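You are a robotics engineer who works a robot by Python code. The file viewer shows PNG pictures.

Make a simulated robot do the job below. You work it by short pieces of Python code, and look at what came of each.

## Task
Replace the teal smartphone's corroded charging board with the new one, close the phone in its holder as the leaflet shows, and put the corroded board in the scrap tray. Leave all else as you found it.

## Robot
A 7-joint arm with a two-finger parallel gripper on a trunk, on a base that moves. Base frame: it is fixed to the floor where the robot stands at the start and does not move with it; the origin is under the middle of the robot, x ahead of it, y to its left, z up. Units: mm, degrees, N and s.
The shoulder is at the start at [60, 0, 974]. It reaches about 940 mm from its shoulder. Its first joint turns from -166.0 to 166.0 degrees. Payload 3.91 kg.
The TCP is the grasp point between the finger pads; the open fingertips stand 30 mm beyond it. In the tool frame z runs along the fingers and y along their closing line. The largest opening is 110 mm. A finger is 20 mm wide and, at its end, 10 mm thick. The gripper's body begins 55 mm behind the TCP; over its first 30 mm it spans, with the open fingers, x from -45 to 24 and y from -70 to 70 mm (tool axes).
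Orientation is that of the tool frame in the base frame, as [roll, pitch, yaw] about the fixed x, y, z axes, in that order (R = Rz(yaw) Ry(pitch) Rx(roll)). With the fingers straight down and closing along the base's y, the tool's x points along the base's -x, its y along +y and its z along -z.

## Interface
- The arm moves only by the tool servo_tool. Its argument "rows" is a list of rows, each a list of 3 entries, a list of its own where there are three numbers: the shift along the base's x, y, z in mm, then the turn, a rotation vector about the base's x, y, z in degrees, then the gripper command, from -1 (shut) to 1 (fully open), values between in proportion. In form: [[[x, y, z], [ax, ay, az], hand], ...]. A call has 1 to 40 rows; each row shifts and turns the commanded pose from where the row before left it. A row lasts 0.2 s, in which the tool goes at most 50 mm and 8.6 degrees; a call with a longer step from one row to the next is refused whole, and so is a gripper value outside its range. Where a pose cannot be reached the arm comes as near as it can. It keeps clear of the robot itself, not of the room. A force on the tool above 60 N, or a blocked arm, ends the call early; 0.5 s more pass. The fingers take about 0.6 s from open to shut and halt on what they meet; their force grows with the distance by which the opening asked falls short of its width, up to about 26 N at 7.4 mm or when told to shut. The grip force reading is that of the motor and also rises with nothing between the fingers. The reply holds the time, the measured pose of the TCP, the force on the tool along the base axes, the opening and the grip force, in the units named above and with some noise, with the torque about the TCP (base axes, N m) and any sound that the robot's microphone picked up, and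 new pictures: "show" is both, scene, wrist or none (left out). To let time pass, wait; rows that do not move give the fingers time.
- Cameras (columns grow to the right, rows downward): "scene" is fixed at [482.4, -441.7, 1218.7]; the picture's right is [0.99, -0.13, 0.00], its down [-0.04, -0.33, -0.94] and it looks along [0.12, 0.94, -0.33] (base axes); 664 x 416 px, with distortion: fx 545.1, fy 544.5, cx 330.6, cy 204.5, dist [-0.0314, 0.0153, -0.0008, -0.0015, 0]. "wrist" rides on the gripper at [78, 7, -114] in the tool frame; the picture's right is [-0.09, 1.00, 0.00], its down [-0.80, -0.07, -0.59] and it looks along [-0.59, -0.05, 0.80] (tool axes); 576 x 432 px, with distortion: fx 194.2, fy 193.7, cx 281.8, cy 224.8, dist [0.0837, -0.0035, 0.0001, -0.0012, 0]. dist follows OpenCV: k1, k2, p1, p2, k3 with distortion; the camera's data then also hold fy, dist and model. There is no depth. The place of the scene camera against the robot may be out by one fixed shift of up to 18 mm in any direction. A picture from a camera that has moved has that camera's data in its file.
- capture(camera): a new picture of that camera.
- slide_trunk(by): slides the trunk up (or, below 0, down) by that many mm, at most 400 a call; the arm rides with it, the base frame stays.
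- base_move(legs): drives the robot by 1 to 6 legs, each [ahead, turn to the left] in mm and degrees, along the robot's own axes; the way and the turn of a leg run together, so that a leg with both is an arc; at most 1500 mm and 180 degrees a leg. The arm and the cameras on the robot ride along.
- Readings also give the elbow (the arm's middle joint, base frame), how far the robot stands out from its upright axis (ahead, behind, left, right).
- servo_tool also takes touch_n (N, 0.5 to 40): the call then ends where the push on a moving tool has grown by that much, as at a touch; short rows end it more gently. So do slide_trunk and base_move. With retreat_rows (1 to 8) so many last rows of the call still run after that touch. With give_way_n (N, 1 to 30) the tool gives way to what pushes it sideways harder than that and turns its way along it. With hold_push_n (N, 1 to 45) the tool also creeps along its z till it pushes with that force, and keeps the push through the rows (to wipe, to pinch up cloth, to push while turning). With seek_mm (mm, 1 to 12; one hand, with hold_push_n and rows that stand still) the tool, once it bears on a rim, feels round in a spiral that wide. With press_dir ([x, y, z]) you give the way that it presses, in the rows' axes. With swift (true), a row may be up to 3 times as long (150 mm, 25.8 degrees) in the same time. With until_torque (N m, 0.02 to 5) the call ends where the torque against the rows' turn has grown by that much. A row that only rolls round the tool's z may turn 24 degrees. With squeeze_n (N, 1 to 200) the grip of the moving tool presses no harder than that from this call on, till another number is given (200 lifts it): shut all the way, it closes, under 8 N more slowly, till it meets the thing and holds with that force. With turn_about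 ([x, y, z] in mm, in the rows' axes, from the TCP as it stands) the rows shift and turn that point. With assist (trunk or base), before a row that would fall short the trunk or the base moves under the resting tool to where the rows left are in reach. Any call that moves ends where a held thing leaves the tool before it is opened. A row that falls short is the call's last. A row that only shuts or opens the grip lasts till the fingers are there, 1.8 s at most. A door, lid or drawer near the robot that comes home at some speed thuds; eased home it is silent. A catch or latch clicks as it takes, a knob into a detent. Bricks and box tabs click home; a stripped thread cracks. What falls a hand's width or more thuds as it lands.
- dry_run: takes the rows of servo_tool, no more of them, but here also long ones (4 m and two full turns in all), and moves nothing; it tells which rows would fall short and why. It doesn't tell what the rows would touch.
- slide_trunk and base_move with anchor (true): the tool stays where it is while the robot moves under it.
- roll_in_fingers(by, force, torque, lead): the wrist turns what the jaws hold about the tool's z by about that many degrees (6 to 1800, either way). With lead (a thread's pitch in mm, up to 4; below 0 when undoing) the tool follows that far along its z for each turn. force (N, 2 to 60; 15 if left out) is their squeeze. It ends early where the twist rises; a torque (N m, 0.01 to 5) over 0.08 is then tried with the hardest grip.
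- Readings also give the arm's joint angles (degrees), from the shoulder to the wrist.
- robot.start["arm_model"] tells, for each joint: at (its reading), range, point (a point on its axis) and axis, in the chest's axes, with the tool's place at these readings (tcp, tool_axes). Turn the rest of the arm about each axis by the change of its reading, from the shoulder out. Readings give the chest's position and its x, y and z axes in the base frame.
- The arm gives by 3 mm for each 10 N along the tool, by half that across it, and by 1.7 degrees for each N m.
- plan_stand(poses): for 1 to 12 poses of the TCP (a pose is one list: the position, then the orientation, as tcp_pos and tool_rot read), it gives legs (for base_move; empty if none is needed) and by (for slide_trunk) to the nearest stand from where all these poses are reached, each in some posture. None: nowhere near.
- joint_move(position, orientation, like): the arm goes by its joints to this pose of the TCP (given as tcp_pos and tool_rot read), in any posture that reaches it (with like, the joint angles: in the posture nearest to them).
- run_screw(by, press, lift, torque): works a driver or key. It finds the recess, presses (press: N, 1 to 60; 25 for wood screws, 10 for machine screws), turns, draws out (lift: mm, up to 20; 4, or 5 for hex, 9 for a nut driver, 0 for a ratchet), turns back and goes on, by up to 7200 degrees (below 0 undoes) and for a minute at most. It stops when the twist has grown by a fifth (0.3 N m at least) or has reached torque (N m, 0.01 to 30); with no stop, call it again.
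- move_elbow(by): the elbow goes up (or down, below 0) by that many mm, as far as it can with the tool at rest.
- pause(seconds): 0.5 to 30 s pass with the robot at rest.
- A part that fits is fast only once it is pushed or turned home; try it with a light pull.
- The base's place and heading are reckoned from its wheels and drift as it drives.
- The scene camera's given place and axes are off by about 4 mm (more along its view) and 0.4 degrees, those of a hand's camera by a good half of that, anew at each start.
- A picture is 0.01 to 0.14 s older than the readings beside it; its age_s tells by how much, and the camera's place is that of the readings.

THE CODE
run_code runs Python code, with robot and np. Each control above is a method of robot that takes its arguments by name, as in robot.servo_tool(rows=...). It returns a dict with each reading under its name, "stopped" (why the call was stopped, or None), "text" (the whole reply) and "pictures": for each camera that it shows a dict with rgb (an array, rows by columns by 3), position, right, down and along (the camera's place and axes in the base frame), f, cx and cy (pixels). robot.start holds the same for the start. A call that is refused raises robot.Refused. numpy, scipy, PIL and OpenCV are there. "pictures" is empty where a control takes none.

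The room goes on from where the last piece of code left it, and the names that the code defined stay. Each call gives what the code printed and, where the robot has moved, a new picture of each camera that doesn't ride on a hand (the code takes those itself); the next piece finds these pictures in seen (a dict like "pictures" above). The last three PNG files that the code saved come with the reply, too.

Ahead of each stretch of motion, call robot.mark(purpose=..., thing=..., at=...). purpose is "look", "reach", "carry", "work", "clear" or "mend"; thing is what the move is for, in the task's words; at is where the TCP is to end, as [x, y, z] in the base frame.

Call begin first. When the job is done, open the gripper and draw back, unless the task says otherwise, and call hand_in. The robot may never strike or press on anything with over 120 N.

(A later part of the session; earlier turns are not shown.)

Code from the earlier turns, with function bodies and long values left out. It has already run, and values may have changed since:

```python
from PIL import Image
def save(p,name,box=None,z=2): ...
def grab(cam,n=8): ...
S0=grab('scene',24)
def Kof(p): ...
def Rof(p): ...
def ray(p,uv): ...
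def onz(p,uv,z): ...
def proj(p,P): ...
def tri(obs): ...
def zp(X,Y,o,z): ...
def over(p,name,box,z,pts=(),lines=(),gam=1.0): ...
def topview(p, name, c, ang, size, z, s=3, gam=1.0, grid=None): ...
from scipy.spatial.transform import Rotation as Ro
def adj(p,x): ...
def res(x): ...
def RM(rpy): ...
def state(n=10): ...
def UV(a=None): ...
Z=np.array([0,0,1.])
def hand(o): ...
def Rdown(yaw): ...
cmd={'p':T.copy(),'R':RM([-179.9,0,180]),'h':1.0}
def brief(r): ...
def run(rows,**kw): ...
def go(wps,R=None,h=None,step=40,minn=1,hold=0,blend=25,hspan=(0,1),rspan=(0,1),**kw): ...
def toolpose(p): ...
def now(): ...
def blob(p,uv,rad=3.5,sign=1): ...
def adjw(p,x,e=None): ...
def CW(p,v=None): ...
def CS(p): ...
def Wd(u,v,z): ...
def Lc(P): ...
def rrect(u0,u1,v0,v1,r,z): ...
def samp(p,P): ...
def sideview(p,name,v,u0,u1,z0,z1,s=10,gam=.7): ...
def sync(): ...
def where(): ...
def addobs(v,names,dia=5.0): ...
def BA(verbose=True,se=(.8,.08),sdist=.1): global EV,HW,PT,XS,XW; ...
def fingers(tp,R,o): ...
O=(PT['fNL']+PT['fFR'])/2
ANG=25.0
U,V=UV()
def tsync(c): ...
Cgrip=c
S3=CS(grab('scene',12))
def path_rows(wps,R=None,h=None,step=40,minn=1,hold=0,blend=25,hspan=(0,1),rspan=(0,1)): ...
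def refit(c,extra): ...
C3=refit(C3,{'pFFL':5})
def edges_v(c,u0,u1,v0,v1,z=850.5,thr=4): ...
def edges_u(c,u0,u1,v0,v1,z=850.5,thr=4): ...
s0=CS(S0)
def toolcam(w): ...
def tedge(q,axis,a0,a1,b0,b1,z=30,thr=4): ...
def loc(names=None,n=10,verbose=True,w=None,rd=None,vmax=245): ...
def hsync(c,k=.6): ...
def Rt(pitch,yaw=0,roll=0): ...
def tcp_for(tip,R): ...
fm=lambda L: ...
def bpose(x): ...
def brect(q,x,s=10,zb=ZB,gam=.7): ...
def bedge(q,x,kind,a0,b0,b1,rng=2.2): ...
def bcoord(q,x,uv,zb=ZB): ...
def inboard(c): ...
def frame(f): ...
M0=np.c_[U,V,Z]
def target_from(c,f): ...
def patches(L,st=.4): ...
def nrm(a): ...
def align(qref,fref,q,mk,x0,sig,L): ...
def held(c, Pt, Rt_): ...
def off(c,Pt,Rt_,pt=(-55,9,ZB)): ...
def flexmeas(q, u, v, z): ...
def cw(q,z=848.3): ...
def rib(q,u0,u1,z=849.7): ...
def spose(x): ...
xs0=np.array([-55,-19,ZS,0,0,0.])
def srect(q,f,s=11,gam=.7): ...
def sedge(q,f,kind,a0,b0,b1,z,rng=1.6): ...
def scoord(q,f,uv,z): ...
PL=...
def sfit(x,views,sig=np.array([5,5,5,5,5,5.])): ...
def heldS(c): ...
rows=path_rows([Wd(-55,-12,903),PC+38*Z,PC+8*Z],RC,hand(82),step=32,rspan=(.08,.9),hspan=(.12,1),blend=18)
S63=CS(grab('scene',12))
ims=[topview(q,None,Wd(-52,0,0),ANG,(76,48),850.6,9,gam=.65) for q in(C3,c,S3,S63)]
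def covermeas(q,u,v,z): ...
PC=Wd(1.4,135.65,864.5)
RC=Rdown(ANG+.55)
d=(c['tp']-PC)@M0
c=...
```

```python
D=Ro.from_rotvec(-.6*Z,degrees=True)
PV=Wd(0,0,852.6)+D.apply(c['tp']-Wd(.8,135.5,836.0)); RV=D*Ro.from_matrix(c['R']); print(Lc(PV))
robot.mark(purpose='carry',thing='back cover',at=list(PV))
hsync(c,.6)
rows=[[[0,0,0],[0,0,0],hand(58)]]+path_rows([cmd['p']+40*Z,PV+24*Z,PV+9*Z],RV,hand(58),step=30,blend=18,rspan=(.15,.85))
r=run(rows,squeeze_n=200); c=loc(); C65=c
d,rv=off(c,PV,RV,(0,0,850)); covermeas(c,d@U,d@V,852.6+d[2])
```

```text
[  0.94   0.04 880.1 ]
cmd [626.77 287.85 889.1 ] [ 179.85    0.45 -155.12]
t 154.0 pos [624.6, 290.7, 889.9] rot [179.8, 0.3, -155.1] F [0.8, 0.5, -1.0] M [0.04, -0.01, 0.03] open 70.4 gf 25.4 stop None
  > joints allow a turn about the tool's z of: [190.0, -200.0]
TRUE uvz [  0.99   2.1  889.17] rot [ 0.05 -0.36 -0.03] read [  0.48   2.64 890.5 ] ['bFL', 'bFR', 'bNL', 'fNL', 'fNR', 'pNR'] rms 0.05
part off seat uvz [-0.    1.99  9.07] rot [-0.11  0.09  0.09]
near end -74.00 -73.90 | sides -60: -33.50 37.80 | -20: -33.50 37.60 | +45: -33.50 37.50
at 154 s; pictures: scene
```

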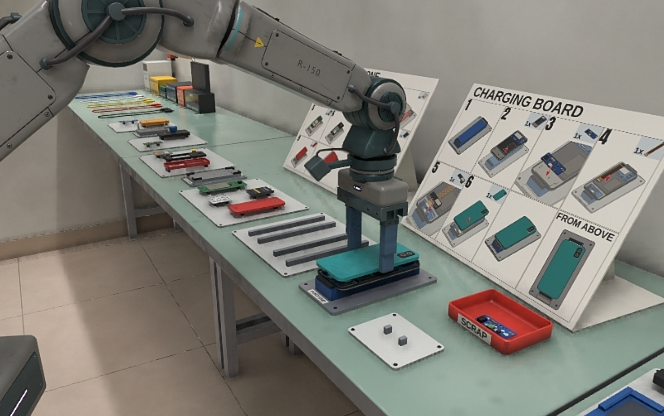

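```python
PV=PV+.3*U-.15*V
hsync(c,.65)
r=go([PV+6*Z,PV+4*Z],RV,step=1.4,blend=1,hold=1); c=loc(); C66=c
d,rv=off(c,PV,RV,(0,0,850)); covermeas(c,d@U,d@V,852.6+d[2])
```

```text
cmd [627.1  287.84 884.1 ] [ 179.85    0.45 -155.12]
t 155.0 pos [627.7, 289.4, 883.8] rot [179.9, 0.3, -155.0] F [0.1, 1.0, 0.0] M [0.02, 0.03, 0.0] open 70.4 gf 25.4 stop None
  > joints allow a turn about the tool's z of: [200.0, -200.0]
TRUE uvz [  1.77   0.78 884.72] rot [ 0.04 -0.32 -0.04] read [  2.74   0.15 884.4 ] ['bFL', 'bFR', 'bNL', 'fNL', 'fNR', 'pNR'] rms 0.04
part off seat uvz [0.46 0.82 4.62] rot [-0.11  0.13  0.08]
near end -73.30 -73.20 | sides -60: -34.90 36.40 | -20: -34.90 36.30 | +45: -34.80 36.10
at 155 s; pictures: scene
```

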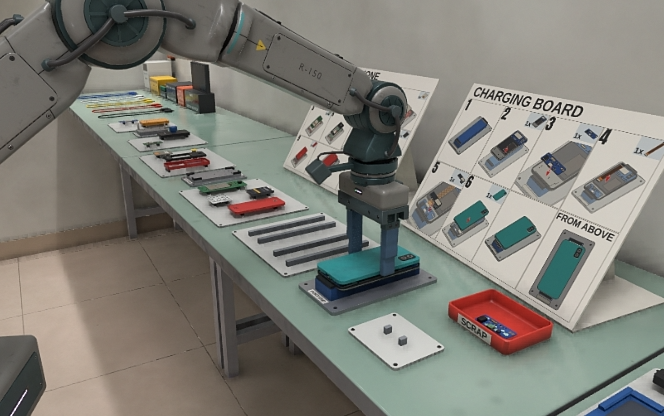

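```python
hsync(c,.9)
r=go([PV+3.4*Z,PV+.2*Z],RV,step=1.0,blend=.5,touch_n=3.5,hold=2); c=loc(); C67=c
d,rv=off(c,PV,RV,(0,0,850)); covermeas(c,d@U,d@V,852.6+d[2])
```

```text
cmd [627.1  287.84 880.3 ] [ 179.85    0.45 -155.12]
t 156.6 pos [626.7, 288.7, 879.2] rot [179.9, 0.5, -155.5] F [-0.3, 0.6, 1.0] M [-0.03, 0.01, 0.02] open 70.4 gf 25.1 stop None
  > mean force: [0.7, 0.51, 0.35]
  > joints allow a turn about the tool's z of: [200.0, -200.0]
TRUE uvz [  0.74  -0.1  880.47] rot [ 0.03 -0.37 -0.52] read [  1.54  -0.06 879.8 ] ['bFL', 'bFR', 'bNL', 'fNL', 'fNR', 'pNR'] rms 0.04
part off seat uvz [-0.54 -0.04  0.37] rot [-0.12  0.08 -0.4 ]
near end -74.20 -73.90 | sides -60: -35.10 36.10 | -20: -35.50 35.70 | +45: -36.00 34.90
at 157 s; pictures: scene
```

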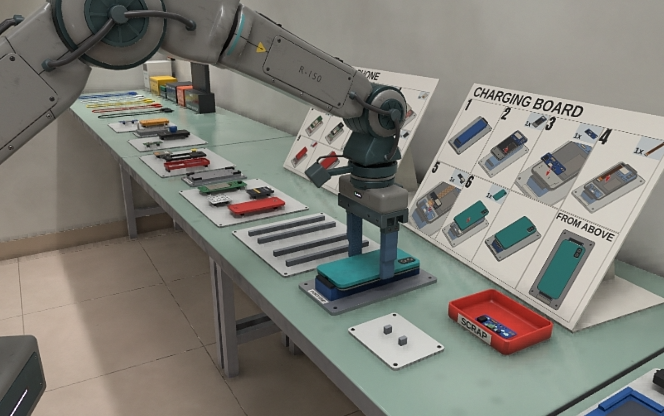

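```python
robot.mark(purpose='work',thing='back cover',at=list(PV))
h=cmd['h']
r=run([[list(.3*U-.3*Z),[0,0,.35],h]]+[[[0,0,-1.1],[0,0,0],h]]*5+[[[0,0,0],[0,0,0],h]]*3); c=loc(); C68=c
d,rv=off(c,PV,RV,(0,0,850)); covermeas(c,0,0,852.6)
S68=CS(grab('scene',12)); over(S68,'a.png',(300,235,440,320),10,gam=.7)
def topz(q,u0,u1,v,z0,z1):
    zs=np.arange(z0,z1,.05);P=O+np.arange(u0,u1,.5)[:,None,None]*U+v*V+zs[None,:,None]*Z;s=samp(q,P).mean(0);return round(float(zs[np.argmax(np.linalg.norm(np.gradient(s,axis=0),axis=1))]),2)
def covh(q): return [topz(q,-60,-40,-35.5,850,857),topz(q,35,58,-35.5,850,857),topz(q,-60,-40,35.5,849,857),topz(q,10,45,35.5,849,857)]
print(covh(s0),covh(S68))
```

```text
cmd [627.37 287.97 874.5 ] [ 179.85    0.45 -154.77]
t 158.5 pos [626.3, 289.1, 879.8] rot [179.9, 0.5, -155.1] F [-0.6, 0.1, 9.7] M [-0.09, 0.13, 0.0] open 70.4 gf 25.6 stop None
  > mean force: [-0.04, 0.03, 9.87]
  > joints allow a turn about the tool's z of: [200.0, -200.0]
  > heard: snap
TRUE uvz [  1.22  -0.07 879.53] rot [ 0.04 -0.47 -0.03] read [  1.35   0.47 880.4 ] ['bFL', 'bFR', 'bNL', 'fNL', 'fNR', 'pNR'] rms 0.05
part off seat uvz [-0.01 -0.02 -0.57] rot [-0.12 -0.02  0.09]
near end -73.70 -73.60 | sides -60: -35.50 35.40 | -20: -35.50 35.40 | +45: -35.50 35.20
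[852.3, 856.95, 852.45, 852.45] [852.3, 856.95, 852.35, 852.45]
at 159 s; pictures: scene, a.png
```

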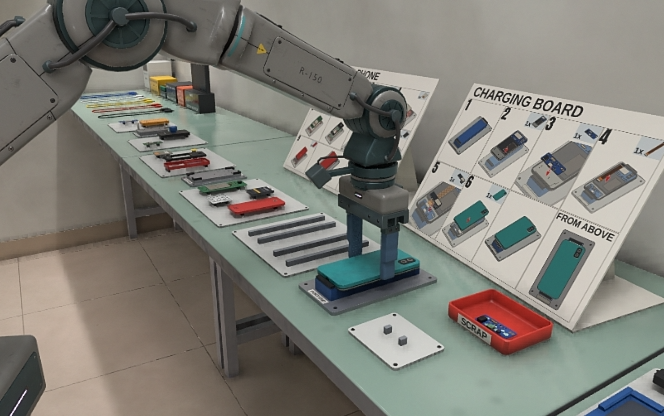

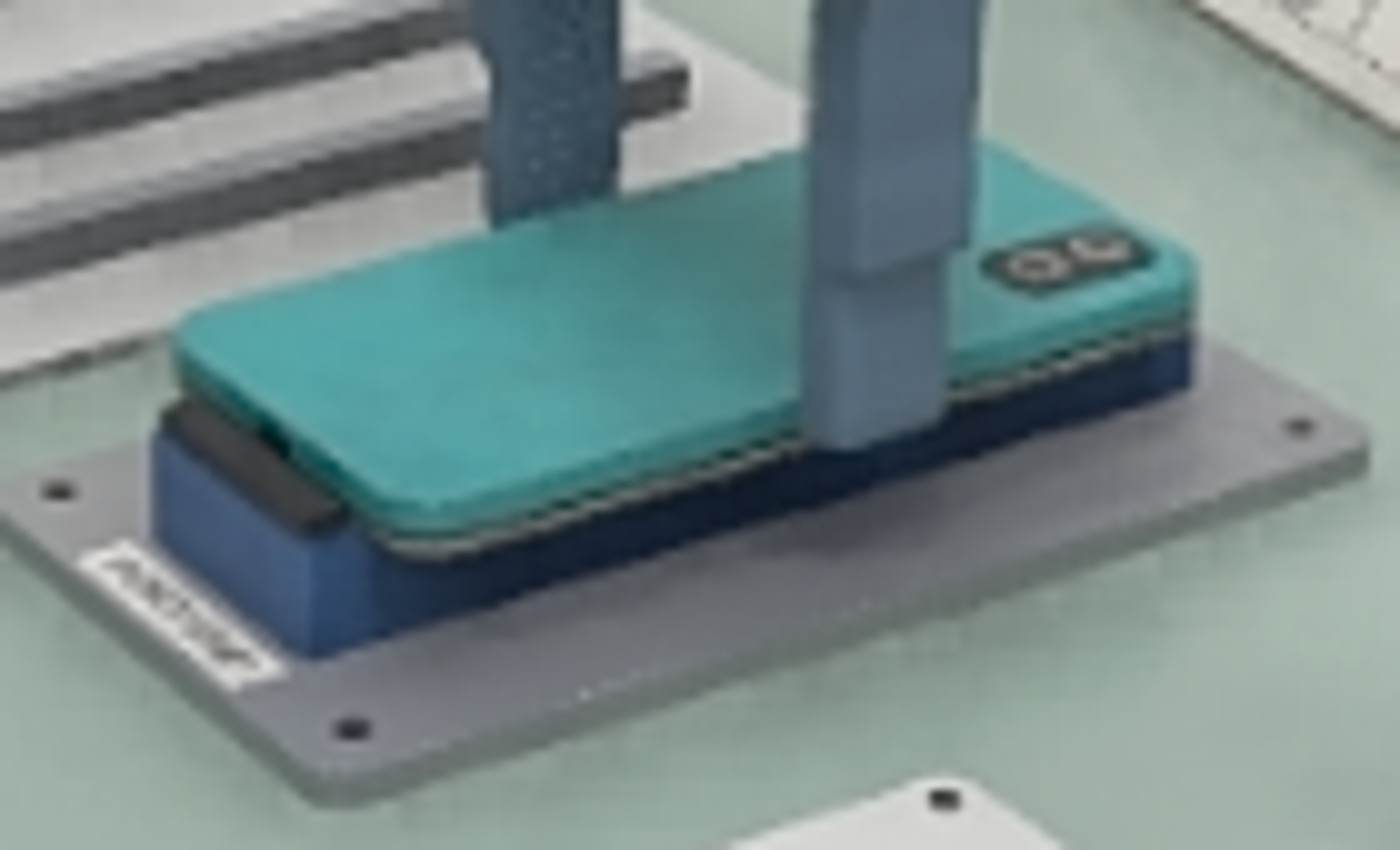

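```python
r=run([[[0,0,1.5],[0,0,0],h]]*4+[[[0,0,0],[0,0,0],h]]*3); c=loc()
fz=r.get('mean force',r['contact_force'])[2]
if fz>-1.5 and 'pop' not in r['text']:
    r=run([[[0,0,1.0],[0,0,0],h]]+[[[0,0,0],[0,0,0],h]]*3); c=loc()
print(covh(CS(grab('scene',8))))
```

```text
cmd [627.37 287.97 880.5 ] [ 179.85    0.45 -154.77]
t 160.0 pos [626.4, 289.1, 879.8] rot [179.9, 0.3, -155.0] F [-1.5, 2.1, -1.2] M [-0.03, -0.06, 0.0] open 70.4 gf 25.4 stop None
  > mean force: [-2.2, 1.81, -1.41]
  > joints allow a turn about the tool's z of: [200.0, -200.0]
TRUE uvz [  1.27  -0.12 879.5 ] rot [ 0.08 -0.4  -0.03] read [  1.44   0.43 880.4 ] ['bFL', 'bFR', 'bNL', 'fNL', 'fNR', 'pNR'] rms 0.05
cmd [627.37 287.97 881.5 ] [ 179.85    0.45 -154.77]
t 160.9 pos [626.3, 289.1, 879.8] rot [179.9, 0.3, -155.0] F [0.3, 2.8, -4.0] M [0.01, -0.06, 0.0] open 70.4 gf 24.7 stop None
  > mean force: [0.43, 2.27, -3.43]
  > joints allow a turn about the tool's z of: [200.0, -200.0]
TRUE uvz [  1.25  -0.1  879.51] rot [ 0.07 -0.43 -0.03] read [  1.35   0.47 880.4 ] ['bFL', 'bFR', 'bNL', 'fNL', 'fNR', 'pNR'] rms 0.04
[852.3, 856.95, 852.45, 852.5]
at 161 s; pictures: scene
```

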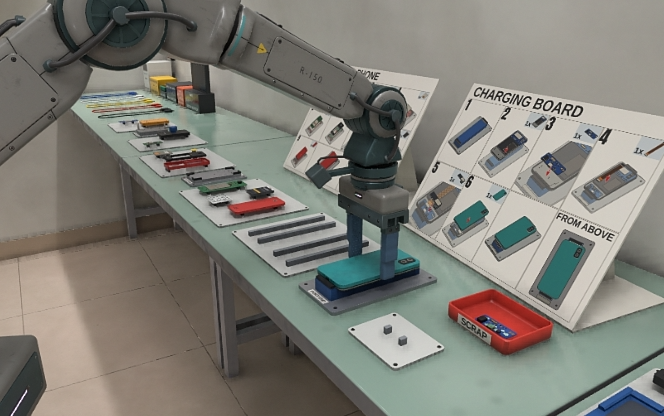

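```python
robot.mark(purpose='clear',thing='teal smartphone',at=list(Wd(-70,0,1010)))
r=run([[[0,0,0],[0,0,0],hand(92)]])
r=go([Wd(1,0,930),Wd(-70,0,1010)],h=1.0,step=38,blend=25)
c=loc(); SF=CS(grab('scene',12)); print(covh(s0),covh(SF))
over(SF,'a.png',(220,190,580,390),4)
over(c,'b.png',(0,60,576,290),2.6)
a=SF['rgb'];b=S0['rgb'];a=a*np.median(b)/np.median(a)
save(np.clip(np.abs(a-b)*4,0,255),'c.png',None,2)
```

```text
cmd [627.37 287.97 881.5 ] [ 179.85    0.45 -154.77]
t 161.9 pos [626.9, 287.7, 878.6] rot [179.9, 0.3, -155.0] F [-0.7, -0.1, 0.0] M [0.01, 0.03, 0.01] open 92.6 gf 0.1 stop None
  > mean force: [-0.27, 0.13, 0.07]
  > joints allow a turn about the tool's z of: [200.0, -200.0]
cmd [ 562.49  257.83 1010.  ] [ 179.85    0.45 -154.77]
t 163.7 pos [562.5, 258.6, 1007.6] rot [179.9, 0.4, -155.0] F [-0.2, 0.3, -0.7] M [0.0, 0.01, 0.01] open 109.8 gf 0.2 stop None
  > joints allow a turn about the tool's z of: [210.0, -210.0]
TRUE uvz [ -70.39    0.25 1008.13] rot [ 0.02 -0.47 -0.01] read [ -69.37   -0.21 1008.2 ] ['bFL', 'bFR', 'bNL', 'bNR', 'fFR', 'fNL', 'fNR', 'kF', 'pFFL', 'pFL', 'pNR', 'fFL', 'pFR'] rms 0.09
[852.3, 856.95, 852.45, 852.45] [852.3, 856.95, 852.4, 852.5]
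at 164 s; pictures: scene, a.png, b.png, c.png
```

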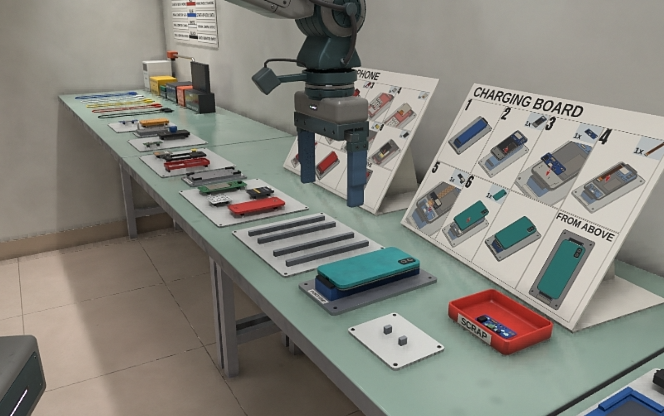

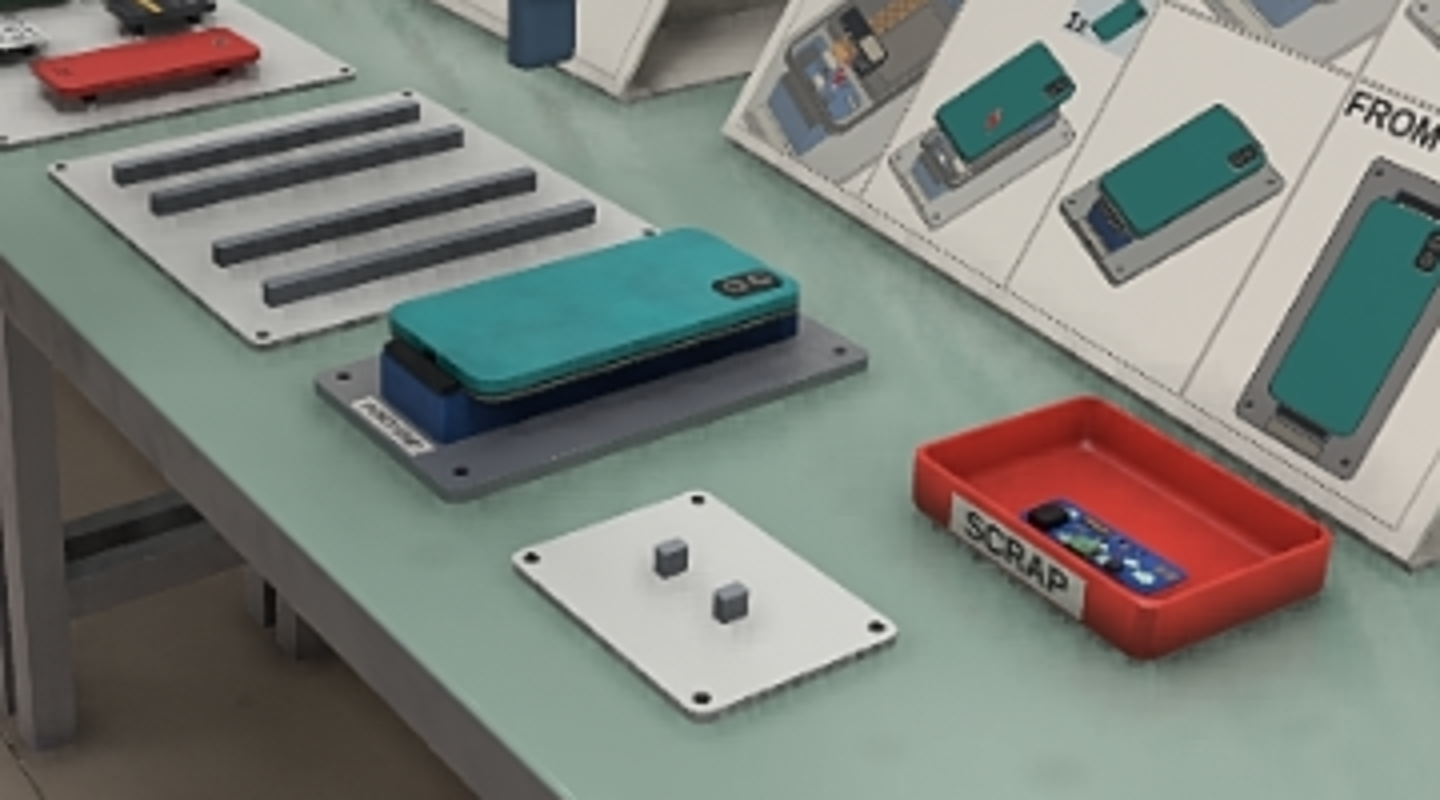

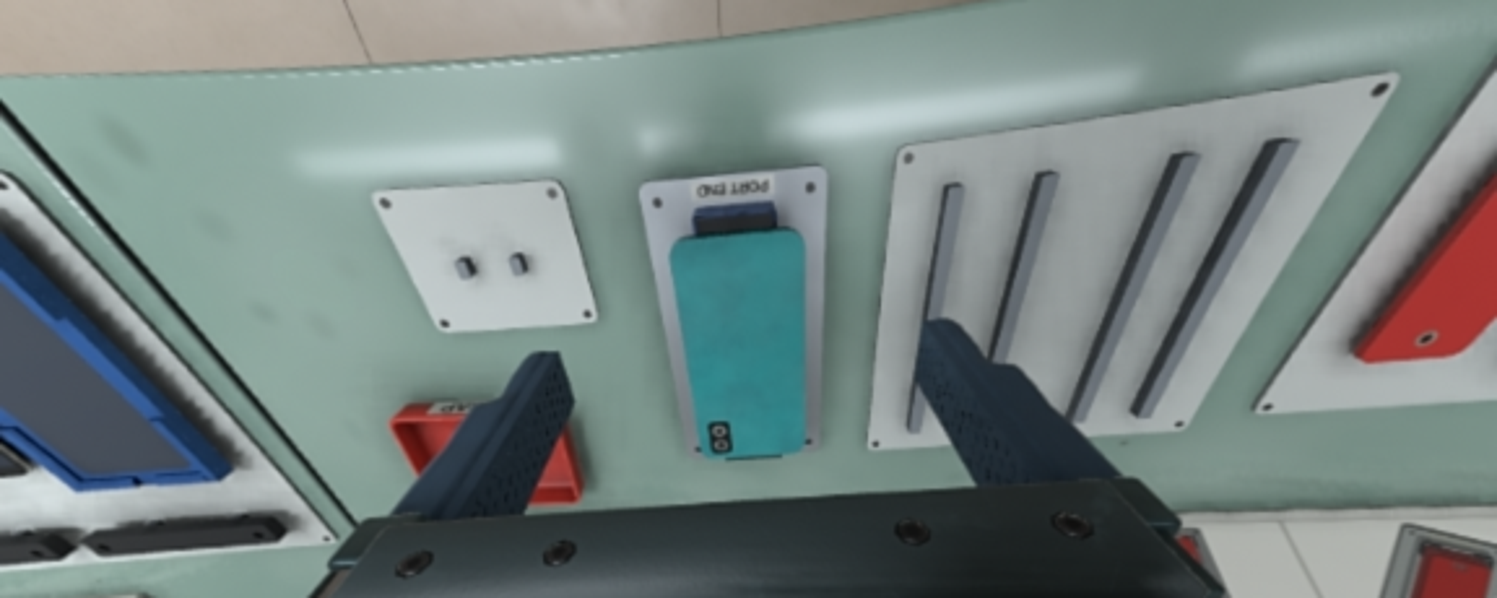

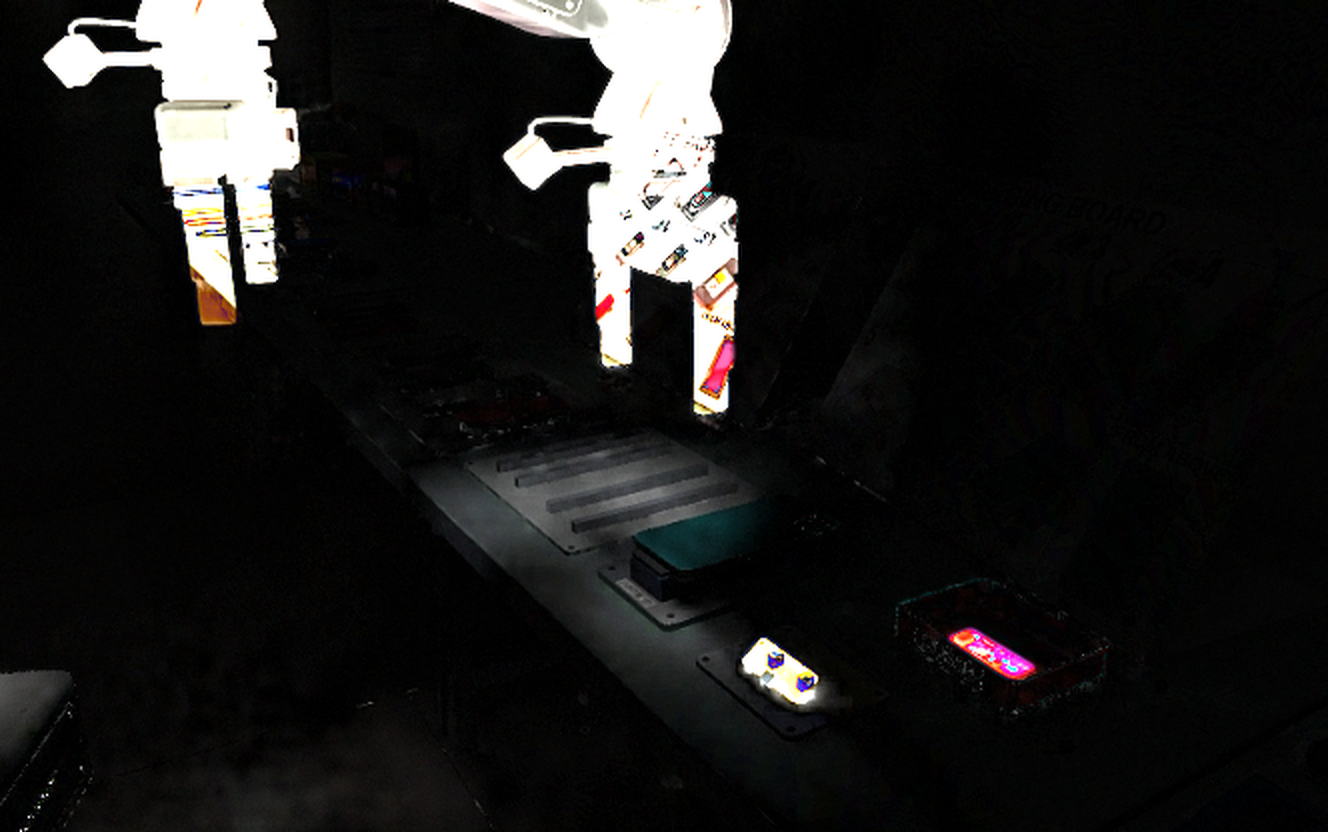

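Request:
hand_in()

```text
Handed in.
```

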